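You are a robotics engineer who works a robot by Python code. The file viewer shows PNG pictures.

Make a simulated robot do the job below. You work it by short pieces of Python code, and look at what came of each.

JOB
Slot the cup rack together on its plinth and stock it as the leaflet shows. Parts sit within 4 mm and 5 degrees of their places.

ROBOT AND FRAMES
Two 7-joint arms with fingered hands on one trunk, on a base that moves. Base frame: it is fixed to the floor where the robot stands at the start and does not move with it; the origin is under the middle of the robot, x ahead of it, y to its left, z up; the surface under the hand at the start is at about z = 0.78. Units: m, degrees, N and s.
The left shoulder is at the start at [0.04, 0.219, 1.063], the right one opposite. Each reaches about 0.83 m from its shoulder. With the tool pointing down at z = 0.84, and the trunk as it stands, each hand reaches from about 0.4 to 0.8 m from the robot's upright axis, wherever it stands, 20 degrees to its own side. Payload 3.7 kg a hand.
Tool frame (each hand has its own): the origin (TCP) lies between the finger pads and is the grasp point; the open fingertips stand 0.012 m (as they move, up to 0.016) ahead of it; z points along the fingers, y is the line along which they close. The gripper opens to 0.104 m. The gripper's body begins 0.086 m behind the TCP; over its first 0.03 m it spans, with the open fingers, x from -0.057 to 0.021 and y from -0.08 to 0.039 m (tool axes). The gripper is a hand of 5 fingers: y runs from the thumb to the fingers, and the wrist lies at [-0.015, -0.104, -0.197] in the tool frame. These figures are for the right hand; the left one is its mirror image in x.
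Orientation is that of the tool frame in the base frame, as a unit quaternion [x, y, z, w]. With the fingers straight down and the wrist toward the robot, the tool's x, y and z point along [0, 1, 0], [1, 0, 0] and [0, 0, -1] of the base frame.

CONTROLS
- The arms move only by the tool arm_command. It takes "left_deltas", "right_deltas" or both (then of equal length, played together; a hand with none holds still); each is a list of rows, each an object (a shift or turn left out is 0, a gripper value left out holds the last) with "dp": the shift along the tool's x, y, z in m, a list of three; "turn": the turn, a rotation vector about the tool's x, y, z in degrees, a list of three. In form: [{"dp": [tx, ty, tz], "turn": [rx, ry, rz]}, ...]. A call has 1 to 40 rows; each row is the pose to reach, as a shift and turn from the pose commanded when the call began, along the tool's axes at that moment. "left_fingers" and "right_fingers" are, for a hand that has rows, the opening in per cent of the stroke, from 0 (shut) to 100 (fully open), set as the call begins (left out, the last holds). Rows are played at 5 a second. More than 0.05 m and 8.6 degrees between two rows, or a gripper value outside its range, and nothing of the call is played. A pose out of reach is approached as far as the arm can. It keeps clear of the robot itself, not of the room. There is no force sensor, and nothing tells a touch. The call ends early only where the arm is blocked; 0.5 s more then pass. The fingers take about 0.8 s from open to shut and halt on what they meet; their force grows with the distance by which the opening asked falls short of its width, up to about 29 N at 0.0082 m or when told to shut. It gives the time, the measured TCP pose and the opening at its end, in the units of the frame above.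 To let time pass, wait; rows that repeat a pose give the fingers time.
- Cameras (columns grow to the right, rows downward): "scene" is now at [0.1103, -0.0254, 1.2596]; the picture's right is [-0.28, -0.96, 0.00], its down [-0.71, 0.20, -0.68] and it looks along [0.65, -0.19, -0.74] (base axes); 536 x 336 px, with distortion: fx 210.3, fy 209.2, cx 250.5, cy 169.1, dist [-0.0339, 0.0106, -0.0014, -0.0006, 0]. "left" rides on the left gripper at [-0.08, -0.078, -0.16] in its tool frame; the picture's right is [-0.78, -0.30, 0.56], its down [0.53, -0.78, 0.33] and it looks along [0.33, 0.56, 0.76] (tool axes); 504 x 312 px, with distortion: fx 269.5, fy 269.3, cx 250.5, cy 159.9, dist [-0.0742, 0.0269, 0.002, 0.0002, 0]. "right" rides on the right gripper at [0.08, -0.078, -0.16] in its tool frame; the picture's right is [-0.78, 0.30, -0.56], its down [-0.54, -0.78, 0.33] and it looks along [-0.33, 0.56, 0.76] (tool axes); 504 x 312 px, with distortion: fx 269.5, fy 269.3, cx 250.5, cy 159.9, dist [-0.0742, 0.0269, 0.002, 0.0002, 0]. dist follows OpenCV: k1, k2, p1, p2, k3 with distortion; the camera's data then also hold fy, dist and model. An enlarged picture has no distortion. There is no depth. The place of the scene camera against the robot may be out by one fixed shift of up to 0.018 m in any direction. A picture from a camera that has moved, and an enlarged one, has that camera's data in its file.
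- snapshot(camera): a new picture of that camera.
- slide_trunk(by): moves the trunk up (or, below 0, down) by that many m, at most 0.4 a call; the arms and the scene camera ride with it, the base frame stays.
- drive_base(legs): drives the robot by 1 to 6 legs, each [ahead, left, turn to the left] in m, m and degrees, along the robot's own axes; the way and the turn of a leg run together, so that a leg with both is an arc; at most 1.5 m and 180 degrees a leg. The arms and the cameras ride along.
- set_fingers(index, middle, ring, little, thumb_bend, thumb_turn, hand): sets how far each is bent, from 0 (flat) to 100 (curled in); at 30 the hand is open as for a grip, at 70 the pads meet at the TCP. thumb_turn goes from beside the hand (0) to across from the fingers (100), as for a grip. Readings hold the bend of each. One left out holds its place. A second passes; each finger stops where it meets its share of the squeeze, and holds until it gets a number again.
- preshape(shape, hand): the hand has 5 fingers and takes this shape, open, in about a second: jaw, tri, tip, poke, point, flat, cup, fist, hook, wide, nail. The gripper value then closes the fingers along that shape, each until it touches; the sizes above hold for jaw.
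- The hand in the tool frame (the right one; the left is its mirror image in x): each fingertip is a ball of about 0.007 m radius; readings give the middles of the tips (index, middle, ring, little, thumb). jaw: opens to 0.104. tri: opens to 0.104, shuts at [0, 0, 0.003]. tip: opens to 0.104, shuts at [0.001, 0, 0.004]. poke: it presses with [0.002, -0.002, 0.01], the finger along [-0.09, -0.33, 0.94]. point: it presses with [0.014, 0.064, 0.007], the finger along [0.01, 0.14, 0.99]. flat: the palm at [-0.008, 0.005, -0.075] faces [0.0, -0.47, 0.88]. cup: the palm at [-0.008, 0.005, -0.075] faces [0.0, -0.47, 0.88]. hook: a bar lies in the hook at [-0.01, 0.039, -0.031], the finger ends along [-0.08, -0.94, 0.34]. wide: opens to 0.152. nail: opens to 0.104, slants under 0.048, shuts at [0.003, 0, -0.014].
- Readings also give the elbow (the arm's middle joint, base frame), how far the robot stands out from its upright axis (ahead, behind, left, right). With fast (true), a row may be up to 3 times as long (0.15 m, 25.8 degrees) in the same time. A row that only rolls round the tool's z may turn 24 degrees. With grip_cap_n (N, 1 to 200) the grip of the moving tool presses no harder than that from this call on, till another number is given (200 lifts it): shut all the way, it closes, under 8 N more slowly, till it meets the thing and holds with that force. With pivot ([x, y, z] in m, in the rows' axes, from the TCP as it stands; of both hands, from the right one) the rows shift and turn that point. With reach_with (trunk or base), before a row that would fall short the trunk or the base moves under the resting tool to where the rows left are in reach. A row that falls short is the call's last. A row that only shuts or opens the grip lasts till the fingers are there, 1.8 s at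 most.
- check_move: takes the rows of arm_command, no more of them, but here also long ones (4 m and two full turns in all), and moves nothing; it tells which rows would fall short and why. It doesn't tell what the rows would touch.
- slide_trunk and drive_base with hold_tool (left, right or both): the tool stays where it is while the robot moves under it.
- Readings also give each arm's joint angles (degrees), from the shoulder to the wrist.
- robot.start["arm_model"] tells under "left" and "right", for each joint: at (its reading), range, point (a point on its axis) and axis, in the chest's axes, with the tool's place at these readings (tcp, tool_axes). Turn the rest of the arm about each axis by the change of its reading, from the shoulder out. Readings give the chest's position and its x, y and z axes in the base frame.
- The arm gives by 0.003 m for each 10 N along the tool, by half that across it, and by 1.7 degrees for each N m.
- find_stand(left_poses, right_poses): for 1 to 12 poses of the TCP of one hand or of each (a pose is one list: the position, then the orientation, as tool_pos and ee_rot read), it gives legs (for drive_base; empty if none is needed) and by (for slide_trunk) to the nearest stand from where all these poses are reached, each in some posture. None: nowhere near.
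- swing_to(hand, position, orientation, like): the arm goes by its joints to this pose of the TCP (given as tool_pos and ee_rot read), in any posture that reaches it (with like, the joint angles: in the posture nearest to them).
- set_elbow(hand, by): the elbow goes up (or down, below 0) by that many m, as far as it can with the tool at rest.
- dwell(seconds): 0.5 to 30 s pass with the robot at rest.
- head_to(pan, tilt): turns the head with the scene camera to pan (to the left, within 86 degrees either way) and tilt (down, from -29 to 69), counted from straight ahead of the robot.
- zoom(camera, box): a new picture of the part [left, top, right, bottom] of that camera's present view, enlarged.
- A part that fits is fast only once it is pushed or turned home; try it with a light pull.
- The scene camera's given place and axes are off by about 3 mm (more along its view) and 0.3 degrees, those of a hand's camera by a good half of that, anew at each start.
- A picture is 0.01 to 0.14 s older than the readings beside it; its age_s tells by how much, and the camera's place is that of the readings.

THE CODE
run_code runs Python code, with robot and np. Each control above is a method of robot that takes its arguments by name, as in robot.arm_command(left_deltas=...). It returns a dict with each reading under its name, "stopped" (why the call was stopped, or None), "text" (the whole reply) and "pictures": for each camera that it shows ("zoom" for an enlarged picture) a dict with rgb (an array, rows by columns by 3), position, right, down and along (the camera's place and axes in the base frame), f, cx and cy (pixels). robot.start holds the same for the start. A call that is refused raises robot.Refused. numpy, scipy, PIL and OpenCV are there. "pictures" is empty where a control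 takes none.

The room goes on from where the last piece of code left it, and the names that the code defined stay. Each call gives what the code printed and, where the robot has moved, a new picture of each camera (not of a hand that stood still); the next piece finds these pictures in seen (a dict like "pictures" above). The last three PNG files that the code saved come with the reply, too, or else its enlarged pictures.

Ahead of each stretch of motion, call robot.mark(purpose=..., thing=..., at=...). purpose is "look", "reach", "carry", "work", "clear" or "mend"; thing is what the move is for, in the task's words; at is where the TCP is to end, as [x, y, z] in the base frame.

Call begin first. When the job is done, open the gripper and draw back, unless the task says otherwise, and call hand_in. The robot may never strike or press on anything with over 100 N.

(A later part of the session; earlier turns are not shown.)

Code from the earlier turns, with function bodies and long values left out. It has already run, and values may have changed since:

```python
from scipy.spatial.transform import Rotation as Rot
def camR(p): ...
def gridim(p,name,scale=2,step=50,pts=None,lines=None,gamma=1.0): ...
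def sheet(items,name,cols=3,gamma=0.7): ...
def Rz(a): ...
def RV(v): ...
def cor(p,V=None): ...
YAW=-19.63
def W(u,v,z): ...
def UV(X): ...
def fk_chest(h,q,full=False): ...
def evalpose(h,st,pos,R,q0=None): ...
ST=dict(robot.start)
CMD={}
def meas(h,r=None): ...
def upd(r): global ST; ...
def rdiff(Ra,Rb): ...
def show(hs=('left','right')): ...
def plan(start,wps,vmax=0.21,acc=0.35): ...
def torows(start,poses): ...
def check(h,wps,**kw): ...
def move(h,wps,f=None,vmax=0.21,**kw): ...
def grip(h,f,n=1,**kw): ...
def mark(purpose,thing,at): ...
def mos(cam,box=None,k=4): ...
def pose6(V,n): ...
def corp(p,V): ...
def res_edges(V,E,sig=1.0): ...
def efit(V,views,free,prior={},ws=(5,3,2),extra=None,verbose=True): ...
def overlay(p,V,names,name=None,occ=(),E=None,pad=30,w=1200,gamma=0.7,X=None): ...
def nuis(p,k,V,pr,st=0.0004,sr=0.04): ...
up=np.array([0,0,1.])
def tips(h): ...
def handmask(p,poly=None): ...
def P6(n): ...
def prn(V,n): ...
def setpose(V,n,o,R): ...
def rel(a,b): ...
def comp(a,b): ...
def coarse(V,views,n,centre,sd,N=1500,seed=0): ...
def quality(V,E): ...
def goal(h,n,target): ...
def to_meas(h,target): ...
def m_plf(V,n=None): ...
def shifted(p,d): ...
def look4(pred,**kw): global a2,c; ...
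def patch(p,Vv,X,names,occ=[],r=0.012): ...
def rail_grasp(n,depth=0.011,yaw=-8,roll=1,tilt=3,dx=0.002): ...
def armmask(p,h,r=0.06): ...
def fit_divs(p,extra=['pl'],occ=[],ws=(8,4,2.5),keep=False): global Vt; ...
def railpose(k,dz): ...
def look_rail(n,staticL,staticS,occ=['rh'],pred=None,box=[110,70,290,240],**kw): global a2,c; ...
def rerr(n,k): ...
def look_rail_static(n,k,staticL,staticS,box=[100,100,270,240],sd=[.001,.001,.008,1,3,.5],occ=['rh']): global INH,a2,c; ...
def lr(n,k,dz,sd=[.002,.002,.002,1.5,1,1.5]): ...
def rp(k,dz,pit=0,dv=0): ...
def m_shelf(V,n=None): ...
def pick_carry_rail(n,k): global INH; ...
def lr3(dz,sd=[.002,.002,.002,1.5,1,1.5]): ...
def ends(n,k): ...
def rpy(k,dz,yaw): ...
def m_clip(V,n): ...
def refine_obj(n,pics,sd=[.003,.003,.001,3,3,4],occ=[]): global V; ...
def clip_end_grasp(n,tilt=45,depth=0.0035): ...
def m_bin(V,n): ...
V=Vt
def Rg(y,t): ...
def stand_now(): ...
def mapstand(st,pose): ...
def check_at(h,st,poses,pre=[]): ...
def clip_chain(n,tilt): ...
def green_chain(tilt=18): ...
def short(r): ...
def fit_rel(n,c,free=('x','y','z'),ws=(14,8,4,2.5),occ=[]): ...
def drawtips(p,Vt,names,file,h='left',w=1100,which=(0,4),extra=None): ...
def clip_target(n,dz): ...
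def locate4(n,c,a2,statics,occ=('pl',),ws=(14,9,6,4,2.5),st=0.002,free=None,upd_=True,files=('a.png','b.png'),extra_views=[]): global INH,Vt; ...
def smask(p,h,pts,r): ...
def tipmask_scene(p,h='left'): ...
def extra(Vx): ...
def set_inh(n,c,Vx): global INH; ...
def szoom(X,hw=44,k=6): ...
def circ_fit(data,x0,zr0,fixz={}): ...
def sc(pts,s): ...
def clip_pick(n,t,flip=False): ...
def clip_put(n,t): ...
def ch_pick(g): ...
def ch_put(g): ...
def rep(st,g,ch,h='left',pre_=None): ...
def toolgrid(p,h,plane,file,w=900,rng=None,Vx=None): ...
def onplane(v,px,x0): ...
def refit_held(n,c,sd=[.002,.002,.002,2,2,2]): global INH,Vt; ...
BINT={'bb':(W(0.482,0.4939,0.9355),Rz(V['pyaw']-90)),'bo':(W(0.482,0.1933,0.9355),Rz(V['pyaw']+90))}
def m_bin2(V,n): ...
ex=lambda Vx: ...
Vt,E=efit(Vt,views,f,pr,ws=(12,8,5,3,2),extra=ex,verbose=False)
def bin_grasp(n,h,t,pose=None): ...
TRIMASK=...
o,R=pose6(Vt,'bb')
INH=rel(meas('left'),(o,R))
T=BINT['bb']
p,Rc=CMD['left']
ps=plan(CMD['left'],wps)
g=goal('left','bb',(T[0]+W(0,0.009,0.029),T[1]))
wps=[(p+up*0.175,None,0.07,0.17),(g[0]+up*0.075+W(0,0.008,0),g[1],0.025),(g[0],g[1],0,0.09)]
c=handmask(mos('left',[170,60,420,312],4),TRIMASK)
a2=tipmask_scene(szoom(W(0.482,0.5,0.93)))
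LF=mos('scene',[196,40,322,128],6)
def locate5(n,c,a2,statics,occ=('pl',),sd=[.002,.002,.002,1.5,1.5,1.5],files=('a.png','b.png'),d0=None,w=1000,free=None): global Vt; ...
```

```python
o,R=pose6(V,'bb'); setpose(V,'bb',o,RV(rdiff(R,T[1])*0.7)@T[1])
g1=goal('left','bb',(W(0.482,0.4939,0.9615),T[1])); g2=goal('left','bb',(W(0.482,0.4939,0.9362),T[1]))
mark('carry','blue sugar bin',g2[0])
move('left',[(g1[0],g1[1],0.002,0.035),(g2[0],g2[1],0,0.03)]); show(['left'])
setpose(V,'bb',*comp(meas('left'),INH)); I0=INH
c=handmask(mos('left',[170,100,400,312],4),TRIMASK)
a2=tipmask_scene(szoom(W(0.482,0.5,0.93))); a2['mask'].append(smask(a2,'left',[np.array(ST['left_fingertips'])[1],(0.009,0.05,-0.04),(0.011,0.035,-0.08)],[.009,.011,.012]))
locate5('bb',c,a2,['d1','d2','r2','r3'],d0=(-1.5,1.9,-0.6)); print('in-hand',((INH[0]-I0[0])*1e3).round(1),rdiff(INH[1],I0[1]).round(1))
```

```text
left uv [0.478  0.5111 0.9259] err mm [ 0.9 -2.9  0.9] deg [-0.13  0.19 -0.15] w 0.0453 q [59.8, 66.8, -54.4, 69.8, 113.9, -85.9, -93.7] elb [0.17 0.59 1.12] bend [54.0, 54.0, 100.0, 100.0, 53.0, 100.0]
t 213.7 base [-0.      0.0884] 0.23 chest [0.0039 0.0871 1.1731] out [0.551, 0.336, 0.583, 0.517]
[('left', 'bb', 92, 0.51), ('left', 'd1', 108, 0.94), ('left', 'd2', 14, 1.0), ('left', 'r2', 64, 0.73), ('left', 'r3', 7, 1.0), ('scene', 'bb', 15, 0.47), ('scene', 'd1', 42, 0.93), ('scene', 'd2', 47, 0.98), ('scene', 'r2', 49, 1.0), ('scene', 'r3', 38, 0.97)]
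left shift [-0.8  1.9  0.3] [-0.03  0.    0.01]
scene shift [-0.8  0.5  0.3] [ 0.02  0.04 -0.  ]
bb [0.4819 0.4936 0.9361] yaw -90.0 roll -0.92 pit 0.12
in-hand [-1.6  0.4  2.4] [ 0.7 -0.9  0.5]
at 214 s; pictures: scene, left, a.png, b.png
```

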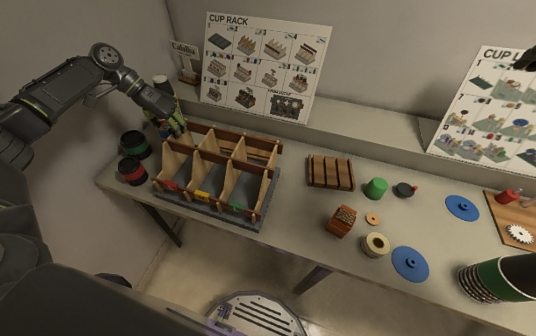

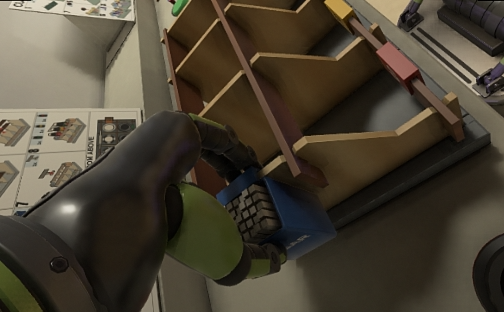

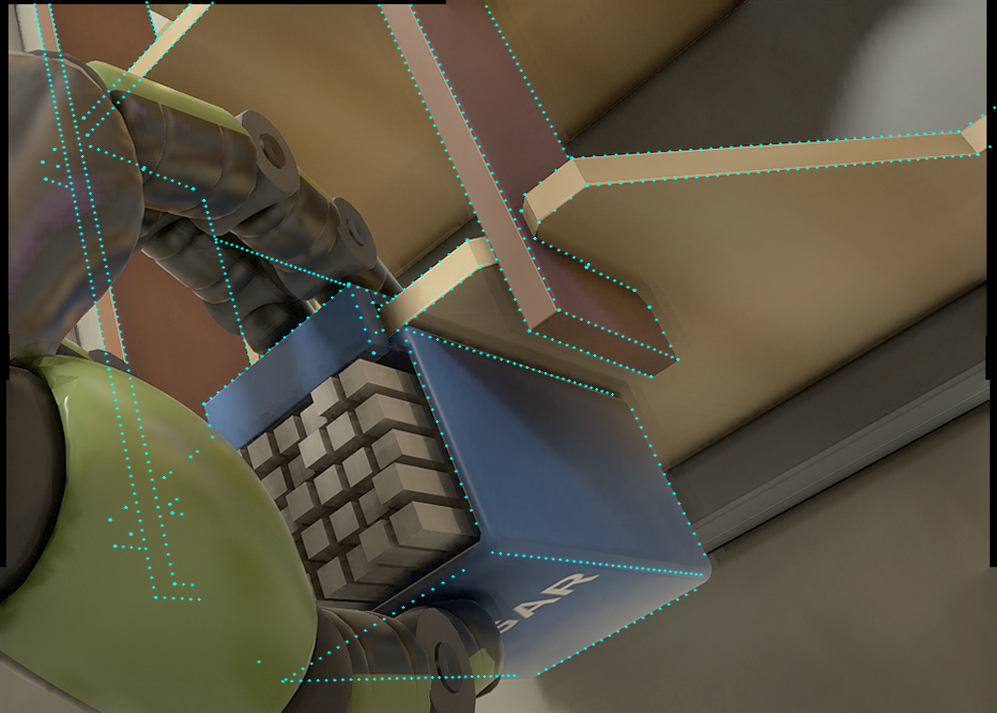

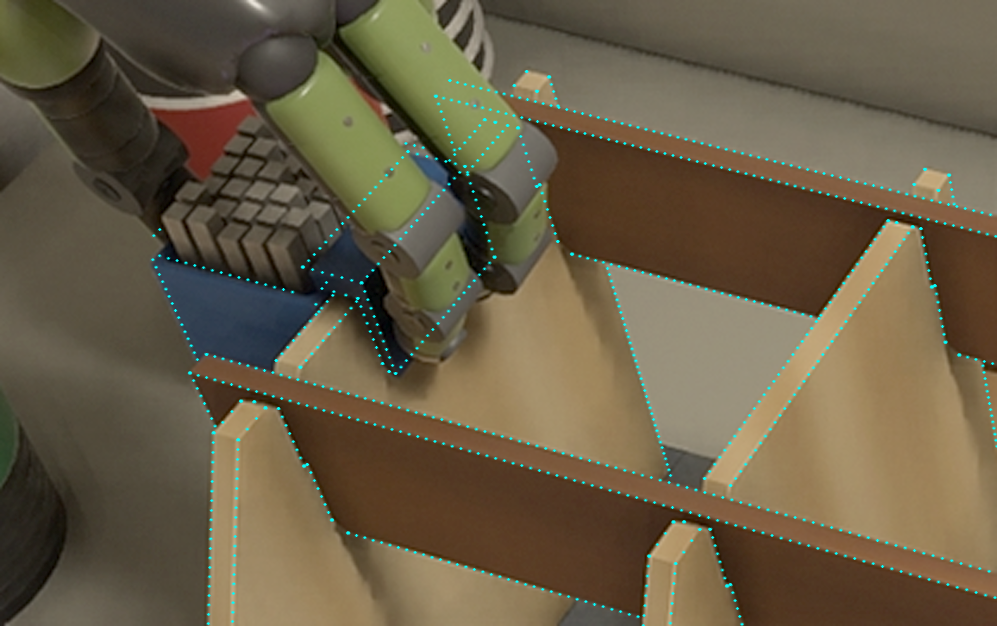

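```python
p,Rc=CMD['left']
mark('clear','blue sugar bin',p+up*0.1)
grip('left',68)
move('left',[(p+up*0.1,None,0,0.15)]); show(['left'])
setpose(V,'bb',W(0.482,0.4939,0.935),T[1])
c=handmask(mos('left',[250,110,420,280],4),TRIMASK); a2=szoom(W(0.482,0.5,0.93)); 
locate5('bb',None,a2,['d1','d2','r2','r3'],sd=None,files=('b.png',),free=('x','y','z'))
overlay(c,V,['bb','d1','r2'],'a.png',w=800)
```

```text
left uv [0.4763 0.5106 1.0254] err mm [-0.8 -3.4  0.4] deg [ 0.24  0.14 -0.26] w 0.0724 q [72.8, 66.8, -53.3, 70.4, 113.2, -97.0, -84.9] elb [0.18 0.59 1.15] bend [43.0, 43.0, 95.0, 96.0, 42.0, 99.0]
t 216.6 base [-0.      0.0884] 0.23 chest [0.0039 0.087  1.1731] out [0.551, 0.336, 0.581, 0.517]
[('scene', 'bb', 40, 0.7), ('scene', 'd1', 51, 0.98), ('scene', 'd2', 47, 1.0), ('scene', 'r2', 48, 1.0), ('scene', 'r3', 44, 1.0)]
scene shift [-0.5 -0.3  0.2] [0.02 0.05 0.02]
bb [0.4821 0.4949 0.9339] yaw -89.94 roll 0.0 pit 0.0
at 217 s; pictures: scene, left, b.png, a.png
```

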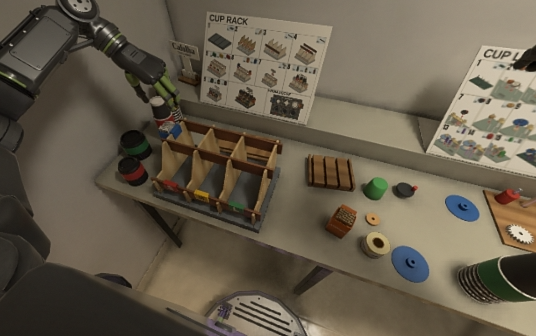

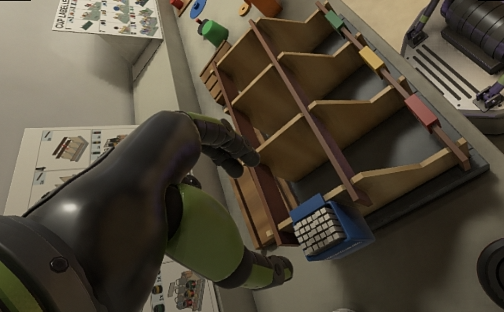

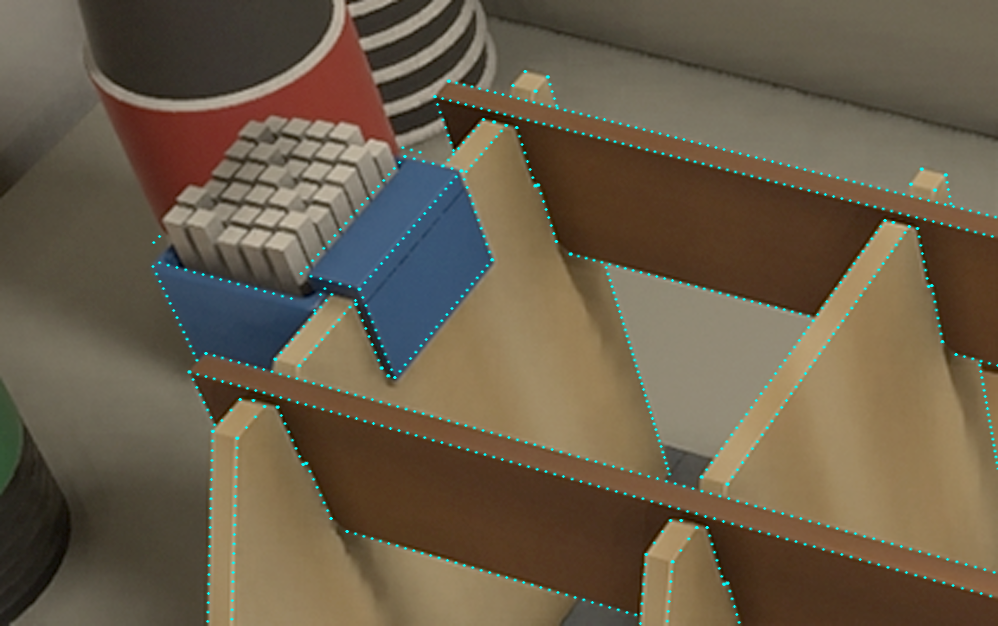

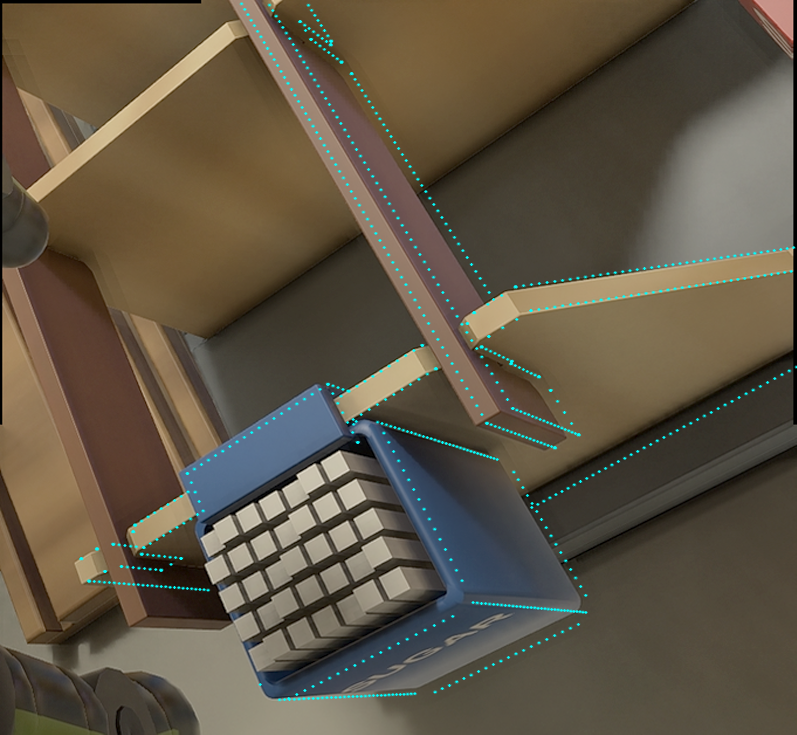

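```python
V['Btt']=0.0043; setpose(V,'bb',W(0.4821,0.4944,0.9341),T[1])
g=bin_grasp('bo','right',8); st=stand_now()
preg=(g[0]+up*0.11,g[1])
qn=np.array([60,28,-80,118,25,-105,90.])
for seed in (qn,[50,30,-70,120,15,-105,85],[75,35,-95,120,35,-105,100]):
    q,e,el=evalpose('right',st,preg[0],preg[1],np.array(seed,float)); print(q.round(0),round(e,4),el.round(2))
q,e,el=evalpose('right',st,preg[0],preg[1],qn)
qa=np.array(ST['right_joint angles']); C=(np.array(ST['chest position']),Rz(ST['robot x, y, heading'][2]))
for t in np.linspace(0,1,9):
    p_,R_,pts,ax=fk_chest('right',qa+(q-qa)*t,True); print(round(t,2),UV(C[0]+C[1]@p_).round(2),'wrist',UV(C[0]+C[1]@pts[5]).round(2),'elbow',UV(C[0]+C[1]@pts[3]).round(2))
print(robot.check_move(right_deltas=torows(CMD['right'],[preg,g]))['text'])
```

```text
[ 101.   31. -106.  126.   60.  -96.  110.] 0.0 [ 0.32 -0.27  1.23]
[ 101.   31. -105.  126.   60.  -97.  109.] 0.0 [ 0.32 -0.27  1.22]
[ 103.   30. -108.  126.   61.  -95.  111.] 0.0 [ 0.32 -0.27  1.23]
0.0 [ 0.48 -0.15  1.21] wrist [ 0.37 -0.17  1.41] elbow [ 0.27 -0.35  1.2 ]
0.12 [0.45 0.   1.22] wrist [ 0.38 -0.13  1.38] elbow [ 0.28 -0.34  1.2 ]
0.25 [0.39 0.11 1.26] wrist [ 0.38 -0.09  1.35] elbow [ 0.29 -0.33  1.21]
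0.38 [0.37 0.16 1.33] wrist [ 0.38 -0.06  1.32] elbow [ 0.29 -0.32  1.21]
0.5 [0.42 0.17 1.34] wrist [ 0.37 -0.04  1.29] elbow [ 0.3  -0.31  1.21]
0.62 [0.48 0.17 1.28] wrist [ 0.36 -0.02  1.25] elbow [ 0.31 -0.3   1.22]
0.75 [0.51 0.14 1.16] wrist [ 0.35 -0.    1.22] elbow [ 0.31 -0.29  1.22]
0.88 [0.49 0.07 1.03] wrist [0.34 0.01 1.19] elbow [ 0.32 -0.28  1.22]
1.0 [ 0.42 -0.03  0.96] wrist [0.32 0.01 1.16] elbow [ 0.32 -0.28  1.23]
every row is in reach
right fingertips at the last pose, as now bent (base frame): [[0.428, -0.198, 0.845], [0.419, -0.213, 0.846], [0.41, -0.226, 0.852], [0.401, -0.235, 0.873], [0.33, -0.135, 0.846]]
at 217 s; pictures: scene
```

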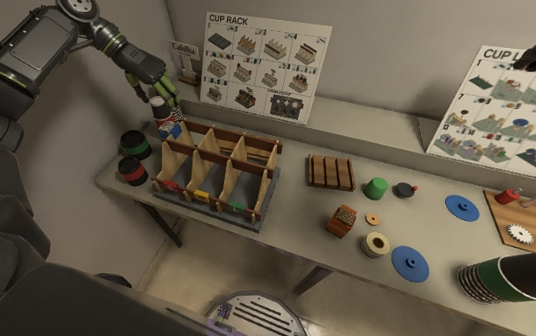

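```python
mark('reach','orange stirrer bin',g[0])
try:
    r=upd(robot.swing_to(hand='right',position=preg[0].tolist(),orientation=Rot.from_matrix(preg[1]).as_quat().tolist(),like=[float(a) for a in q]))
    print(r['text'][:300])
    r=upd(robot.preshape(shape='tri',hand='right')); CMD['right']=preg; show()
except robot.Refused as e: print('refused',e)
```

```text
t: 222.7
left_tool_pos: [0.6198, 0.3208, 1.0252]
left_ee_rot: [0.984, -0.166, 0.072, 0.01]
left_gripper_width: 0.0724
left_shape: tri
left_bend: [43.0, 43.0, 95.0, 96.0, 42.0, 99.0]
left_fingertips: [[-0.0082, 0.0421, 0.0038], [0.0089, 0.0417, 0.0043], [0.025, -0.008, -0.0554], [0.0357, -0.0076, -0.
left uv [0.476  0.5105 1.025 ] err mm [-1.1 -3.5  0. ] deg [ 0.12  0.12 -0.13] w 0.0724 q [73.4, 67.0, -54.0, 70.6, 113.6, -96.8, -84.7] elb [0.18 0.59 1.14] bend [43.0, 43.0, 95.0, 96.0, 42.0, 99.0]
right uv [ 0.4132 -0.0296  0.9574] err mm [ 0.1  0.2 -0.4] deg [-0.1   0.06 -0.14] w 0.1021 q [99.6, 30.6, -103.3, 127.1, 59.7, -99.1, 109.3] elb [ 0.32 -0.28  1.21] bend [31.0, 30.0, 92.0, 92.0, 30.0, 97.0]
t 223.6 base [-0.      0.0884] 0.23 chest [0.0039 0.0891 1.1707] out [0.525, 0.337, 0.581, 0.429]
at 224 s; pictures: scene, right
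```

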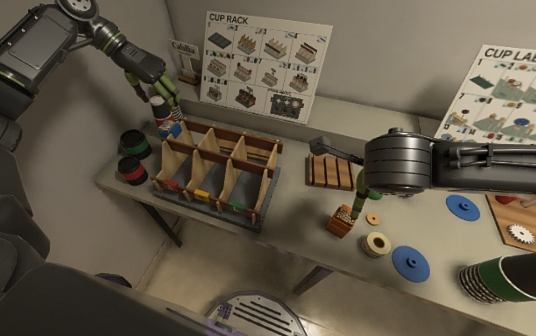

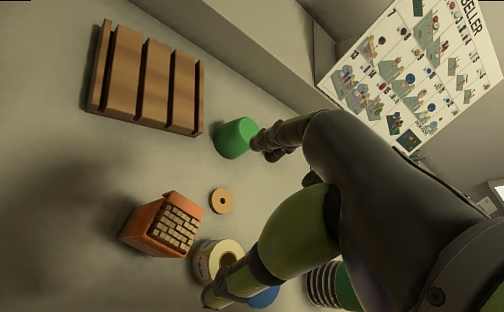

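```python
HAND='right'
c=mos('right',[105,175,220,275],5)
Vt=fit_rel('bo',c,('x','y','yaw'),ws=(12,8,4,2.5))
overlay(c,Vt,['bo'],'a.png',w=700)
g=bin_grasp('bo','right',8,pose6(Vt,'bo')); g=to_meas('right',g); To=BINT['bo']; pp=bin_grasp('bo','right',8,To)
check('right',[(g[0],g[1]),(g[0]+up*0.17,None),(pp[0]+up*0.1+W(0,-0.015,0),pp[1]),(pp[0],pp[1]),(pp[0]+up*0.1,pp[1])])
```

```text
[('right', 'bo', 132, 0.4)]
bo [ 0.4306 -0.0378  0.857 ] yaw -17.78 roll 0.0 pit 0.0
39 every row is in reach
right fingertips at the last pose, as now bent (base frame): [[0.524, 0.059, 1.022], [0.54, 0.054, 1.024], [0.527, -0.012, 1.078], [0.536, -0.017, 1.086], [0.492, -0.054, 1.024]]
at 224 s; pictures: scene, a.png
```

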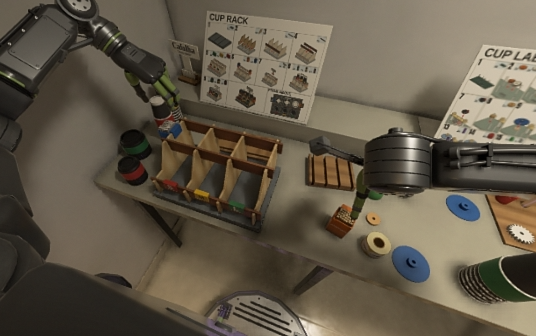

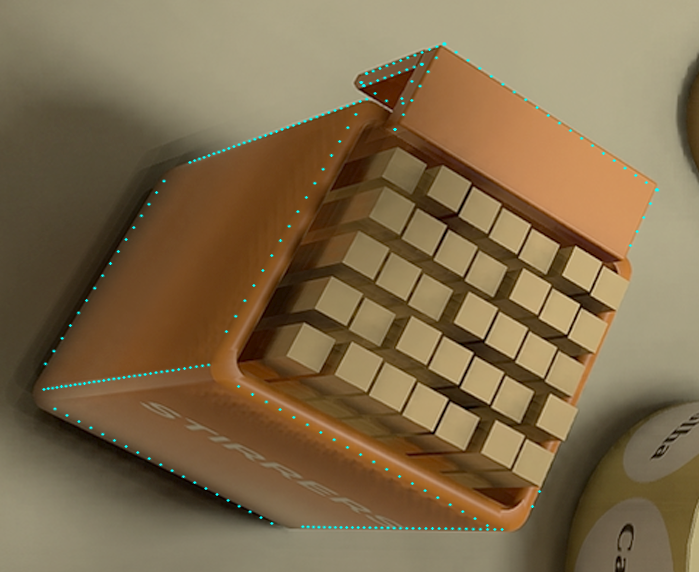

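```python
o,R=pose6(Vt,'bo'); setpose(V,'bo',o,Rz(YAW-17.0))
g=to_meas('right',bin_grasp('bo','right',8))
mark('reach','orange stirrer bin',g[0]); move('right',[(g[0]+up*0.05,g[1],0.02),(g[0],g[1],0,0.09)],f=72)
o,R=pose6(V,'bo'); print(((tips('right')[[0,1,4]]-o)@R*1000).round(1))
grip('right',0,grip_cap_n=15); show(['right'])
c=handmask(mos('right',[150,120,325,300],4),TRIMASK)
refit_held('bo',c,[.002,.002,.001,1,1,2])
o,R=pose6(Vt,'bo'); print(((tips('right')[[0,1,4]]-o)@R*1000).round(1))
drawtips(c,Vt,['bo'],'a.png',h='right',w=900,which=(0,1,4))
```

```text
[[ 23.6   6.4 -13.3]
 [ 22.4 -11.3 -10.3]
 [-66.5  -2.7 -10.9]]
right uv [ 0.4107 -0.0341  0.849 ] err mm [-0.7 -2.5  0.9] deg [-0.36 -0.1  -0.11] w 0.0467 q [86.6, 28.2, -113.3, 122.2, 43.0, -94.2, 115.9] elb [ 0.33 -0.27  1.15] bend [53.0, 53.0, 96.0, 97.0, 52.0, 100.0]
t 227.0 base [-0.      0.0884] 0.23 chest [0.0035 0.0891 1.1726] out [0.525, 0.337, 0.581, 0.421]
[('right', 'bo', 123, 0.59)]
bo [ 0.4304 -0.0368  0.8588] yaw -14.98 roll 1.09 pit 0.16
[[ 10.4   4.3 -15.4]
 [ 10.3 -12.1 -11.7]
 [-52.   -2.2 -13.1]]
at 227 s; pictures: scene, right, a.png
```

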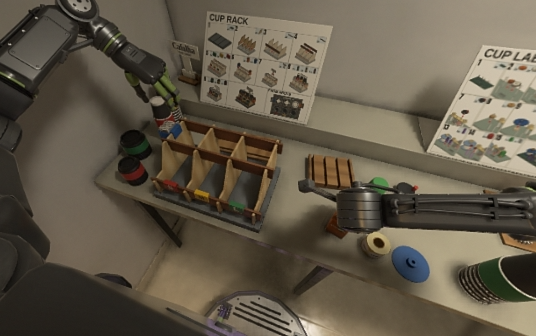

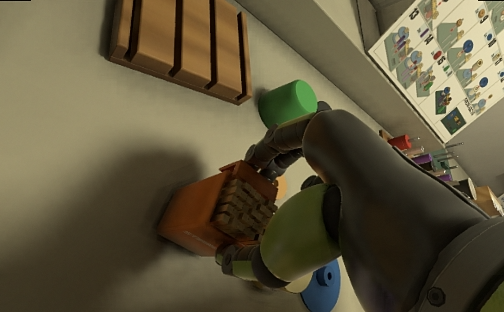

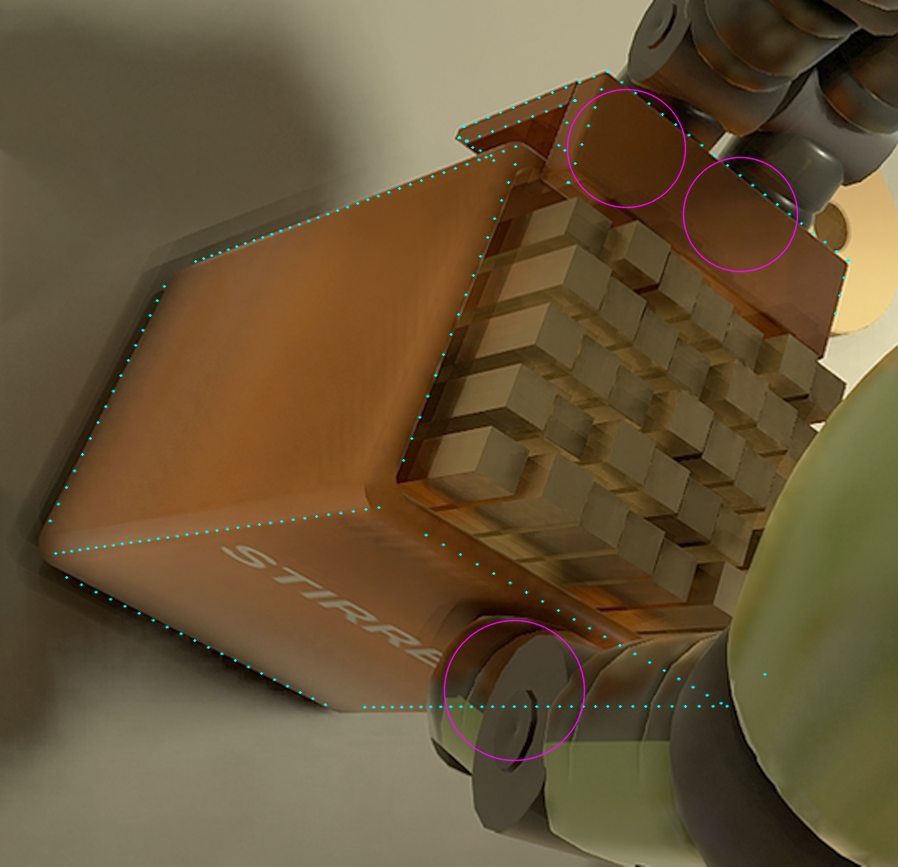

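```python
setpose(V,'bo',o,R); INH=rel(meas('right'),(o,R)); p,Rc=CMD['right']
g=goal('right','bo',(To[0]+W(0,-0.009,0.030),To[1]))
wps=[(p+up*0.07,None,0.045,0.17),(g[0]+W(0,-0.075,0.006),g[1],0.05),(g[0],g[1],0,0.1)]
ps=plan(CMD['right'],wps); I_=rel(CMD['right'],pose6(V,'bo'))
for P_ in ps[::2]:
    o_,R_=comp(P_,I_); print(UV(o_).round(3),round(np.degrees(np.arctan2(R_[1,0],R_[0,0]))-YAW),end='; ')
r=check('right',wps)
if 'every row' in r['text']:
    mark('carry','orange stirrer bin',g[0]); move('right',wps); show(['right'])
    setpose(V,'bo',*comp(meas('right'),INH))
    c=handmask(mos('right',[90,60,330,312],4),TRIMASK)
    def trimask_scene(p,h):
        tipmask_scene(p,h); p['mask'].append(smask(p,h,[np.array(ST[h+'_fingertips'])[1]*[1 if h=='left' else -1,1,1],(0.009,0.05,-0.04),(0.011,0.035,-0.08)],[.009,.011,.012])); return p
    a2=trimask_scene(szoom(W(0.482,0.19,0.92)),'right')
    locate5('bo',c,a2,['d4','d3','r2','r3'])
```

```text
[ 0.43  -0.037  0.866] -15; [ 0.431 -0.035  0.919] -14; [ 0.442 -0.014  0.935] 0; [0.451 0.007 0.941] 14; [0.459 0.029 0.947] 28; [0.466 0.049 0.952] 43; [0.473 0.069 0.958] 57; [0.478 0.088 0.964] 71; [0.483 0.105 0.969] 85; [0.485 0.141 0.969] 90; [0.485 0.18  0.966] 90; 22 every row is in reach
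right fingertips at the last pose, as now bent (base frame): [[0.517, 0.025, 0.95], [0.532, 0.019, 0.952], [0.525, -0.018, 1.015], [0.535, -0.023, 1.023], [0.502, -0.036, 0.952]]
right uv [0.4879 0.1678 0.9538] err mm [ 2.5  0.6 -1. ] deg [-0.02 -0.09 -0.17] w 0.0451 q [97.7, 16.3, -104.2, 88.3, 103.7, -40.3, -24.0] elb [ 0.35 -0.2   1.21] bend [53.0, 53.0, 100.0, 100.0, 53.0, 100.0]
t 231.9 base [-0.      0.0884] 0.23 chest [0.0047 0.0886 1.1725] out [0.534, 0.337, 0.581, 0.355]
[('right', 'bo', 108, 0.45), ('right', 'd4', 106, 0.63), ('right', 'd3', 78, 0.94), ('right', 'r2', 82, 0.94), ('right', 'r3', 33, 0.94), ('scene', 'bo', 49, 0.65), ('scene', 'd4', 34, 0.82), ('scene', 'd3', 49, 0.94), ('scene', 'r2', 59, 0.98), ('scene', 'r3', 37, 1.0)]
right shift [-1.7 -3.1 -1.7] [0.   0.04 0.11]
scene shift [-0.  -0.4 -0.2] [0.03 0.06 0.03]
bo [0.4838 0.1852 0.9625] yaw 90.29 roll -0.27 pit -0.33
at 232 s; pictures: scene, right, a.png, b.png
```

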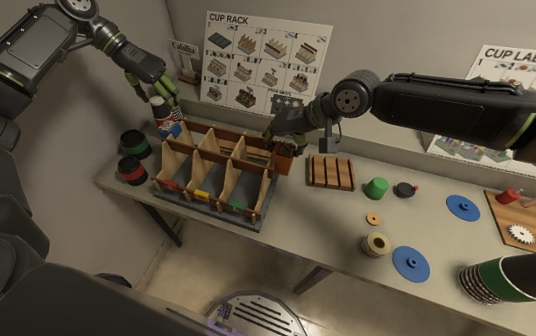

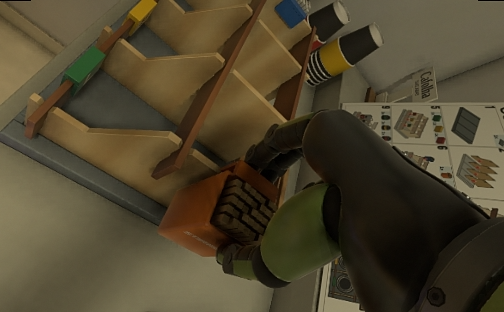

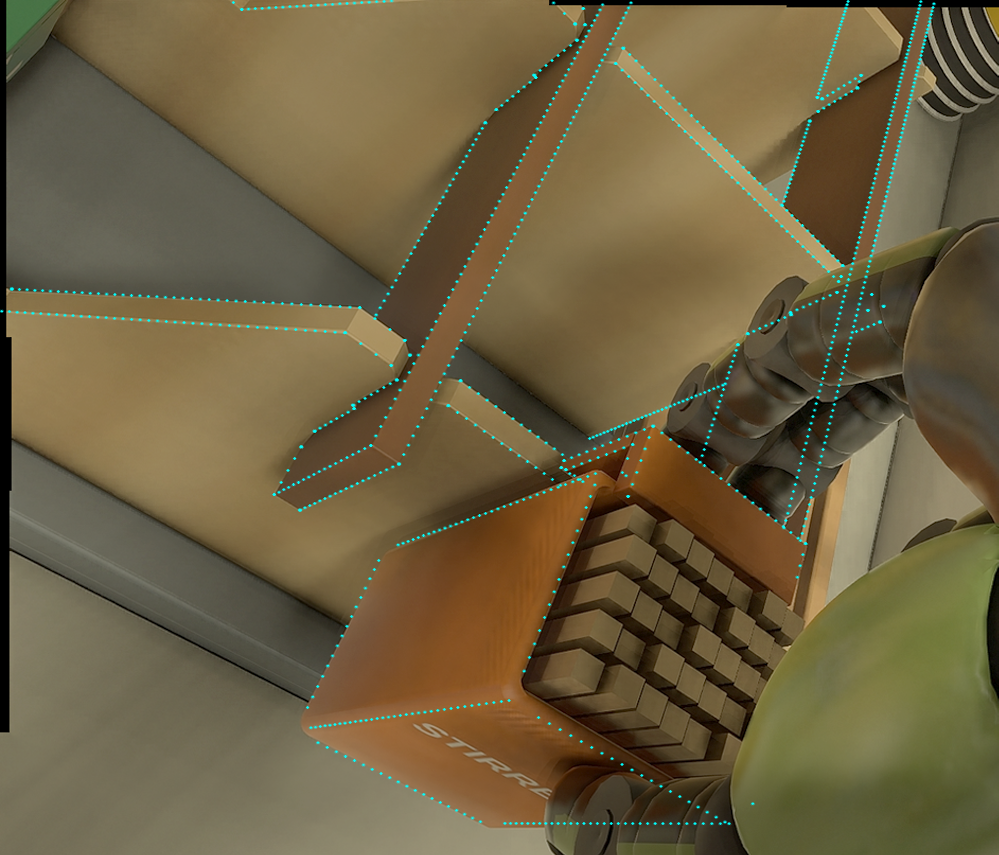

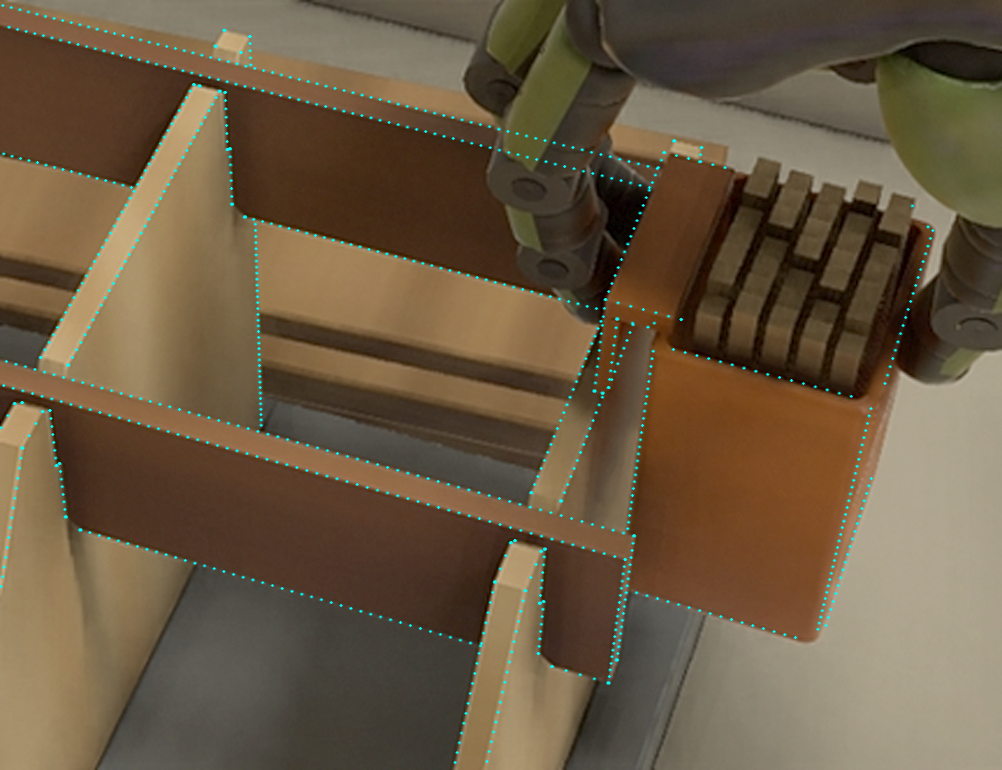

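```python
print(UV(pose6(Vt,'d4')[0]))
g1=goal('right','bo',(W(0.482,0.1933,0.9605),To[1])); g2=goal('right','bo',(W(0.482,0.1933,0.9352),To[1]))
mark('carry','orange stirrer bin',g2[0])
move('right',[(g1[0],g1[1],0.002,0.035),(g2[0],g2[1],0,0.03)]); show(['right'])
setpose(V,'bo',*comp(meas('right'),INH)); I0=INH
c=handmask(mos('right',[105,100,330,312],4),TRIMASK); a2=trimask_scene(szoom(W(0.482,0.19,0.92)),'right')
locate5('bo',c,a2,['d4','d3','r2','r3'],d0=(-1.7,-3,-1.5)); print('in-hand',((INH[0]-I0[0])*1e3).round(1),rdiff(INH[1],I0[1]).round(1))
```

```text
[0.4351 0.1933 0.7884]
right uv [0.4833 0.1757 0.9264] err mm [-0.3  0.6 -1.2] deg [-0.14  0.15  0.27] w 0.0452 q [95.1, 14.4, -105.6, 87.3, 100.8, -38.5, -22.6] elb [ 0.35 -0.19  1.2 ] bend [53.0, 53.0, 100.0, 100.0, 53.0, 100.0]
t 233.4 base [-0.      0.0884] 0.23 chest [0.0046 0.0888 1.1724] out [0.531, 0.337, 0.582, 0.345]
[('right', 'bo', 94, 0.53), ('right', 'd4', 97, 0.66), ('right', 'd3', 15, 1.0), ('right', 'r2', 63, 0.94), ('right', 'r3', 3, 1.0), ('scene', 'bo', 40, 0.57), ('scene', 'd4', 33, 0.79), ('scene', 'd3', 49, 0.96), ('scene', 'r2', 60, 0.97), ('scene', 'r3', 36, 0.94)]
right shift [-3.1 -1.2 -1.4] [-0.    0.06  0.06]
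scene shift [-0.4  1.1 -0.2] [-0.02  0.03  0.02]
bo [0.48   0.1945 0.9341] yaw 90.44 roll 0.63 pit 1.0
in-hand [-2.  -0.5  1.5] [ 0.9  0.3 -0.1]
at 233 s; pictures: scene, right, a.png, b.png
```

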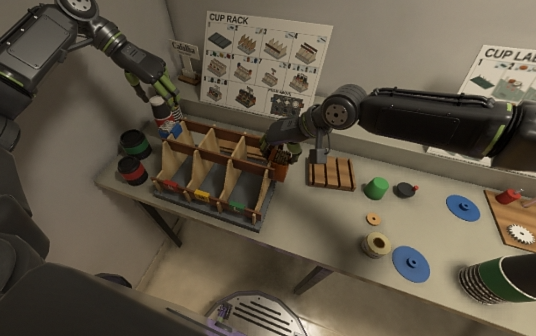

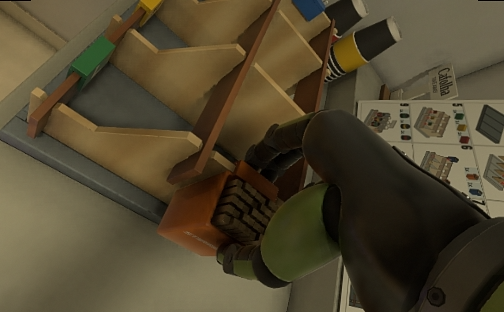

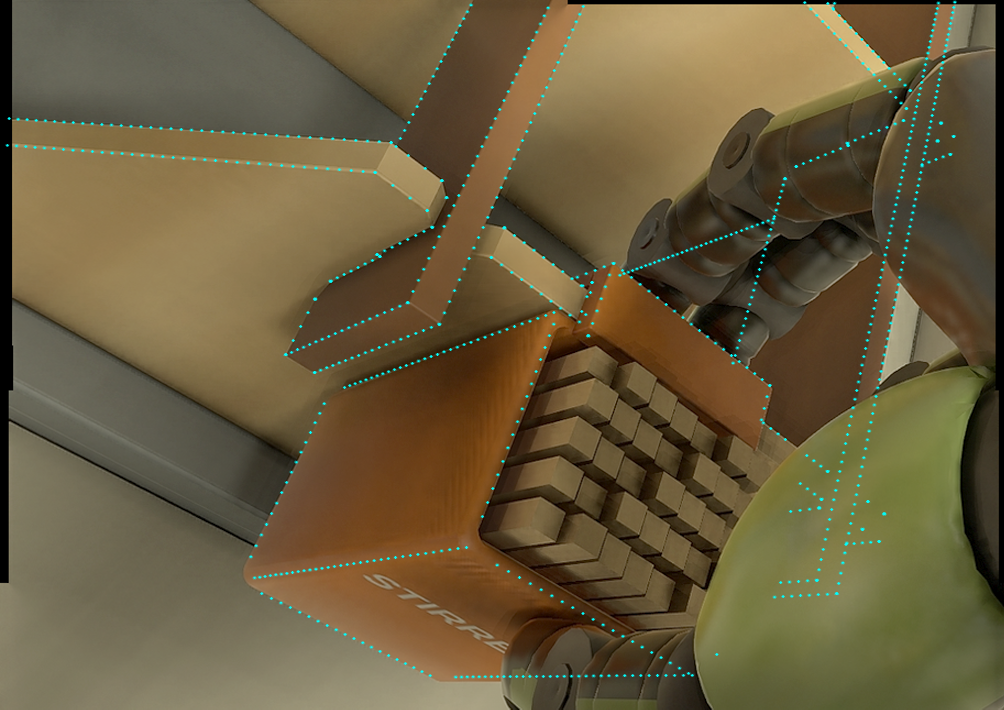

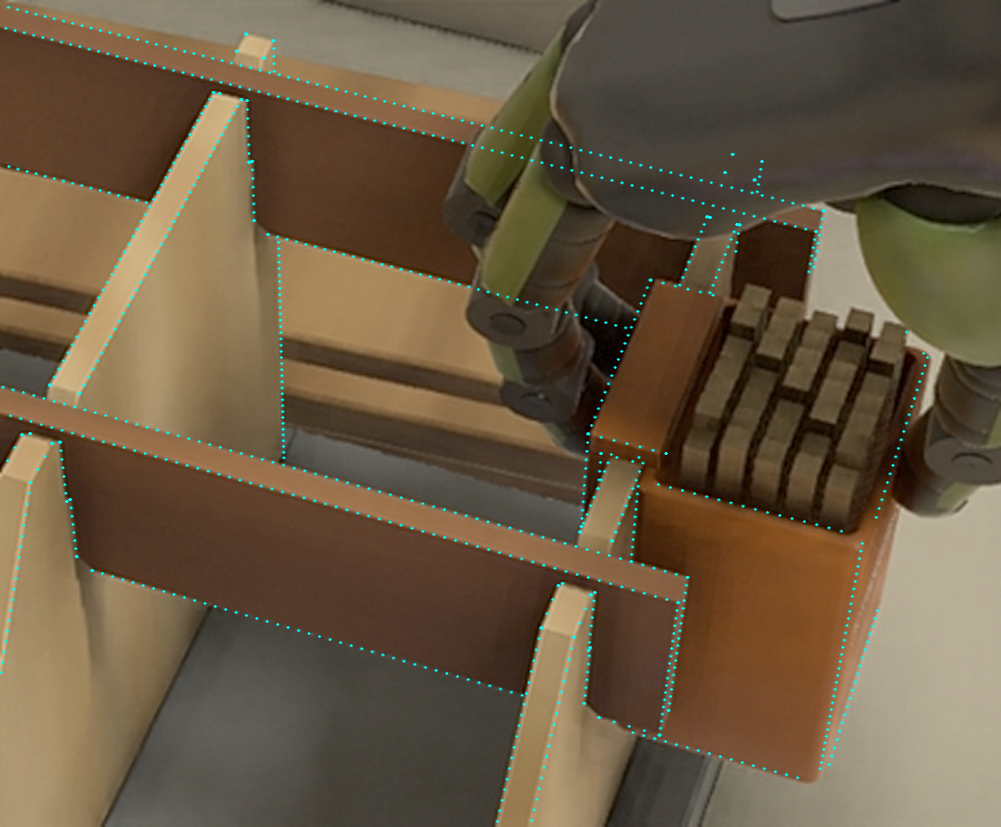

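```python
p,Rc=CMD['right']; p=p+W(0.0018,0,0.0003)
move('right',[(p,None,0,0.02)])
mark('clear','orange stirrer bin',p+up*0.1)
grip('right',68)
move('right',[(p+up*0.1,None,0,0.15)]); show(['right'])
setpose(V,'bo',W(0.482,0.1933,0.934),To[1])
c=handmask(mos('right',[80,110,260,280],4),TRIMASK); a2=trimask_scene(szoom(W(0.482,0.19,0.92)),'right')
Vsave=dict(V); locate5(None,c,a2,['d4','d3','r2','r3'],occ=('pl','bo'),d0=(-2,-2,-1.5),files=())
Vt,E=efit(Vt,[(c,['bo'],['d4','r2','r3']),(a2,['bo'],['d4','r2','r3'])],P6('bo'),{},ws=(7,4,2.5),verbose=False); print(quality(Vt,E)); prn(Vt,'bo')
sheet([overlay(c,Vt,['bo'],None,['d4'],w=700),overlay(a2,Vt,['bo'],None,['d4','r2'],w=700)],'a.png',2,1.0)
```

```text
right uv [0.486  0.1759 1.029 ] err mm [0.6 0.8 1.1] deg [-0.14  0.15  0.27] w 0.0727 q [103.0, 15.1, -98.7, 86.3, 108.6, -48.4, -23.7] elb [ 0.35 -0.19  1.25] bend [43.0, 43.0, 95.0, 96.0, 42.0, 99.0]
t 236.7 base [-0.      0.0884] 0.23 chest [0.0037 0.0897 1.1781] out [0.534, 0.333, 0.582, 0.346]
[('right', 'd4', 102, 0.79), ('right', 'd3', 62, 0.98), ('right', 'r2', 68, 0.96), ('right', 'r3', 80, 0.9), ('scene', 'd4', 43, 0.79), ('scene', 'd3', 52, 0.98), ('scene', 'r2', 60, 0.97), ('scene', 'r3', 53, 0.94)]
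right shift [-1.7 -1.4 -0.1] [-0.02 -0.01  0.03]
scene shift [-0.6  0.7  0.1] [-0.    0.05  0.  ]
[('right', 'bo', 84, 0.74), ('scene', 'bo', 51, 0.65)]
bo [0.4813 0.1927 0.9353] yaw 90.65 roll 0.41 pit -1.15
at 237 s; pictures: scene, right, a.png
```

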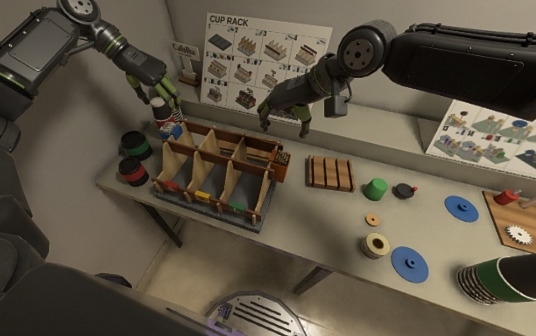

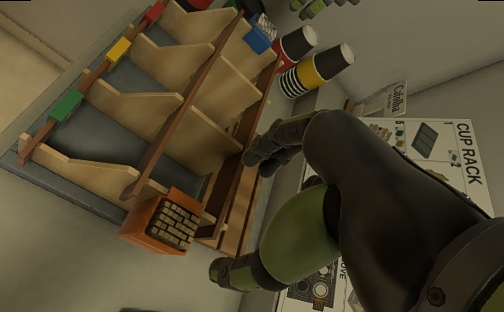

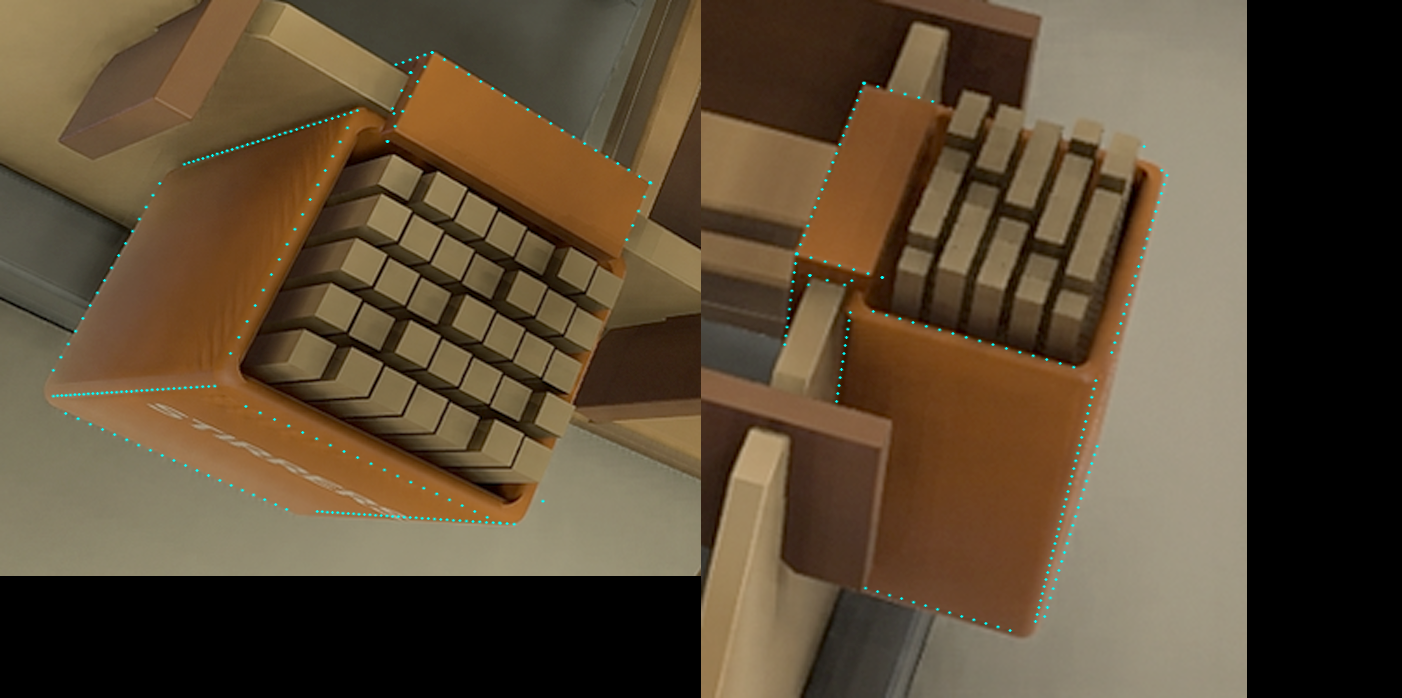

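```python
setpose(V,'bo',*pose6(Vt,'bo'))
S9=mos('scene',[140,30,228,135],6); R9=mos('right',[335,70,419,130],6); R9c=mos('right',[265,20,365,105],6); S9l=mos('scene',[100,120,188,195],6)
gridim(S9,'a.png',scale=1.9,gamma=0.7); gridim(R9,'b.png',scale=2.4,gamma=0.6); gridim(R9c,'c.png',scale=2,gamma=0.6)
print(S9['rgb'].shape,R9['rgb'].shape,R9c['rgb'].shape)
```

```text
(620, 540, 3) (359, 504, 3) (508, 603, 3)
at 237 s; pictures: a.png, b.png, c.png
```

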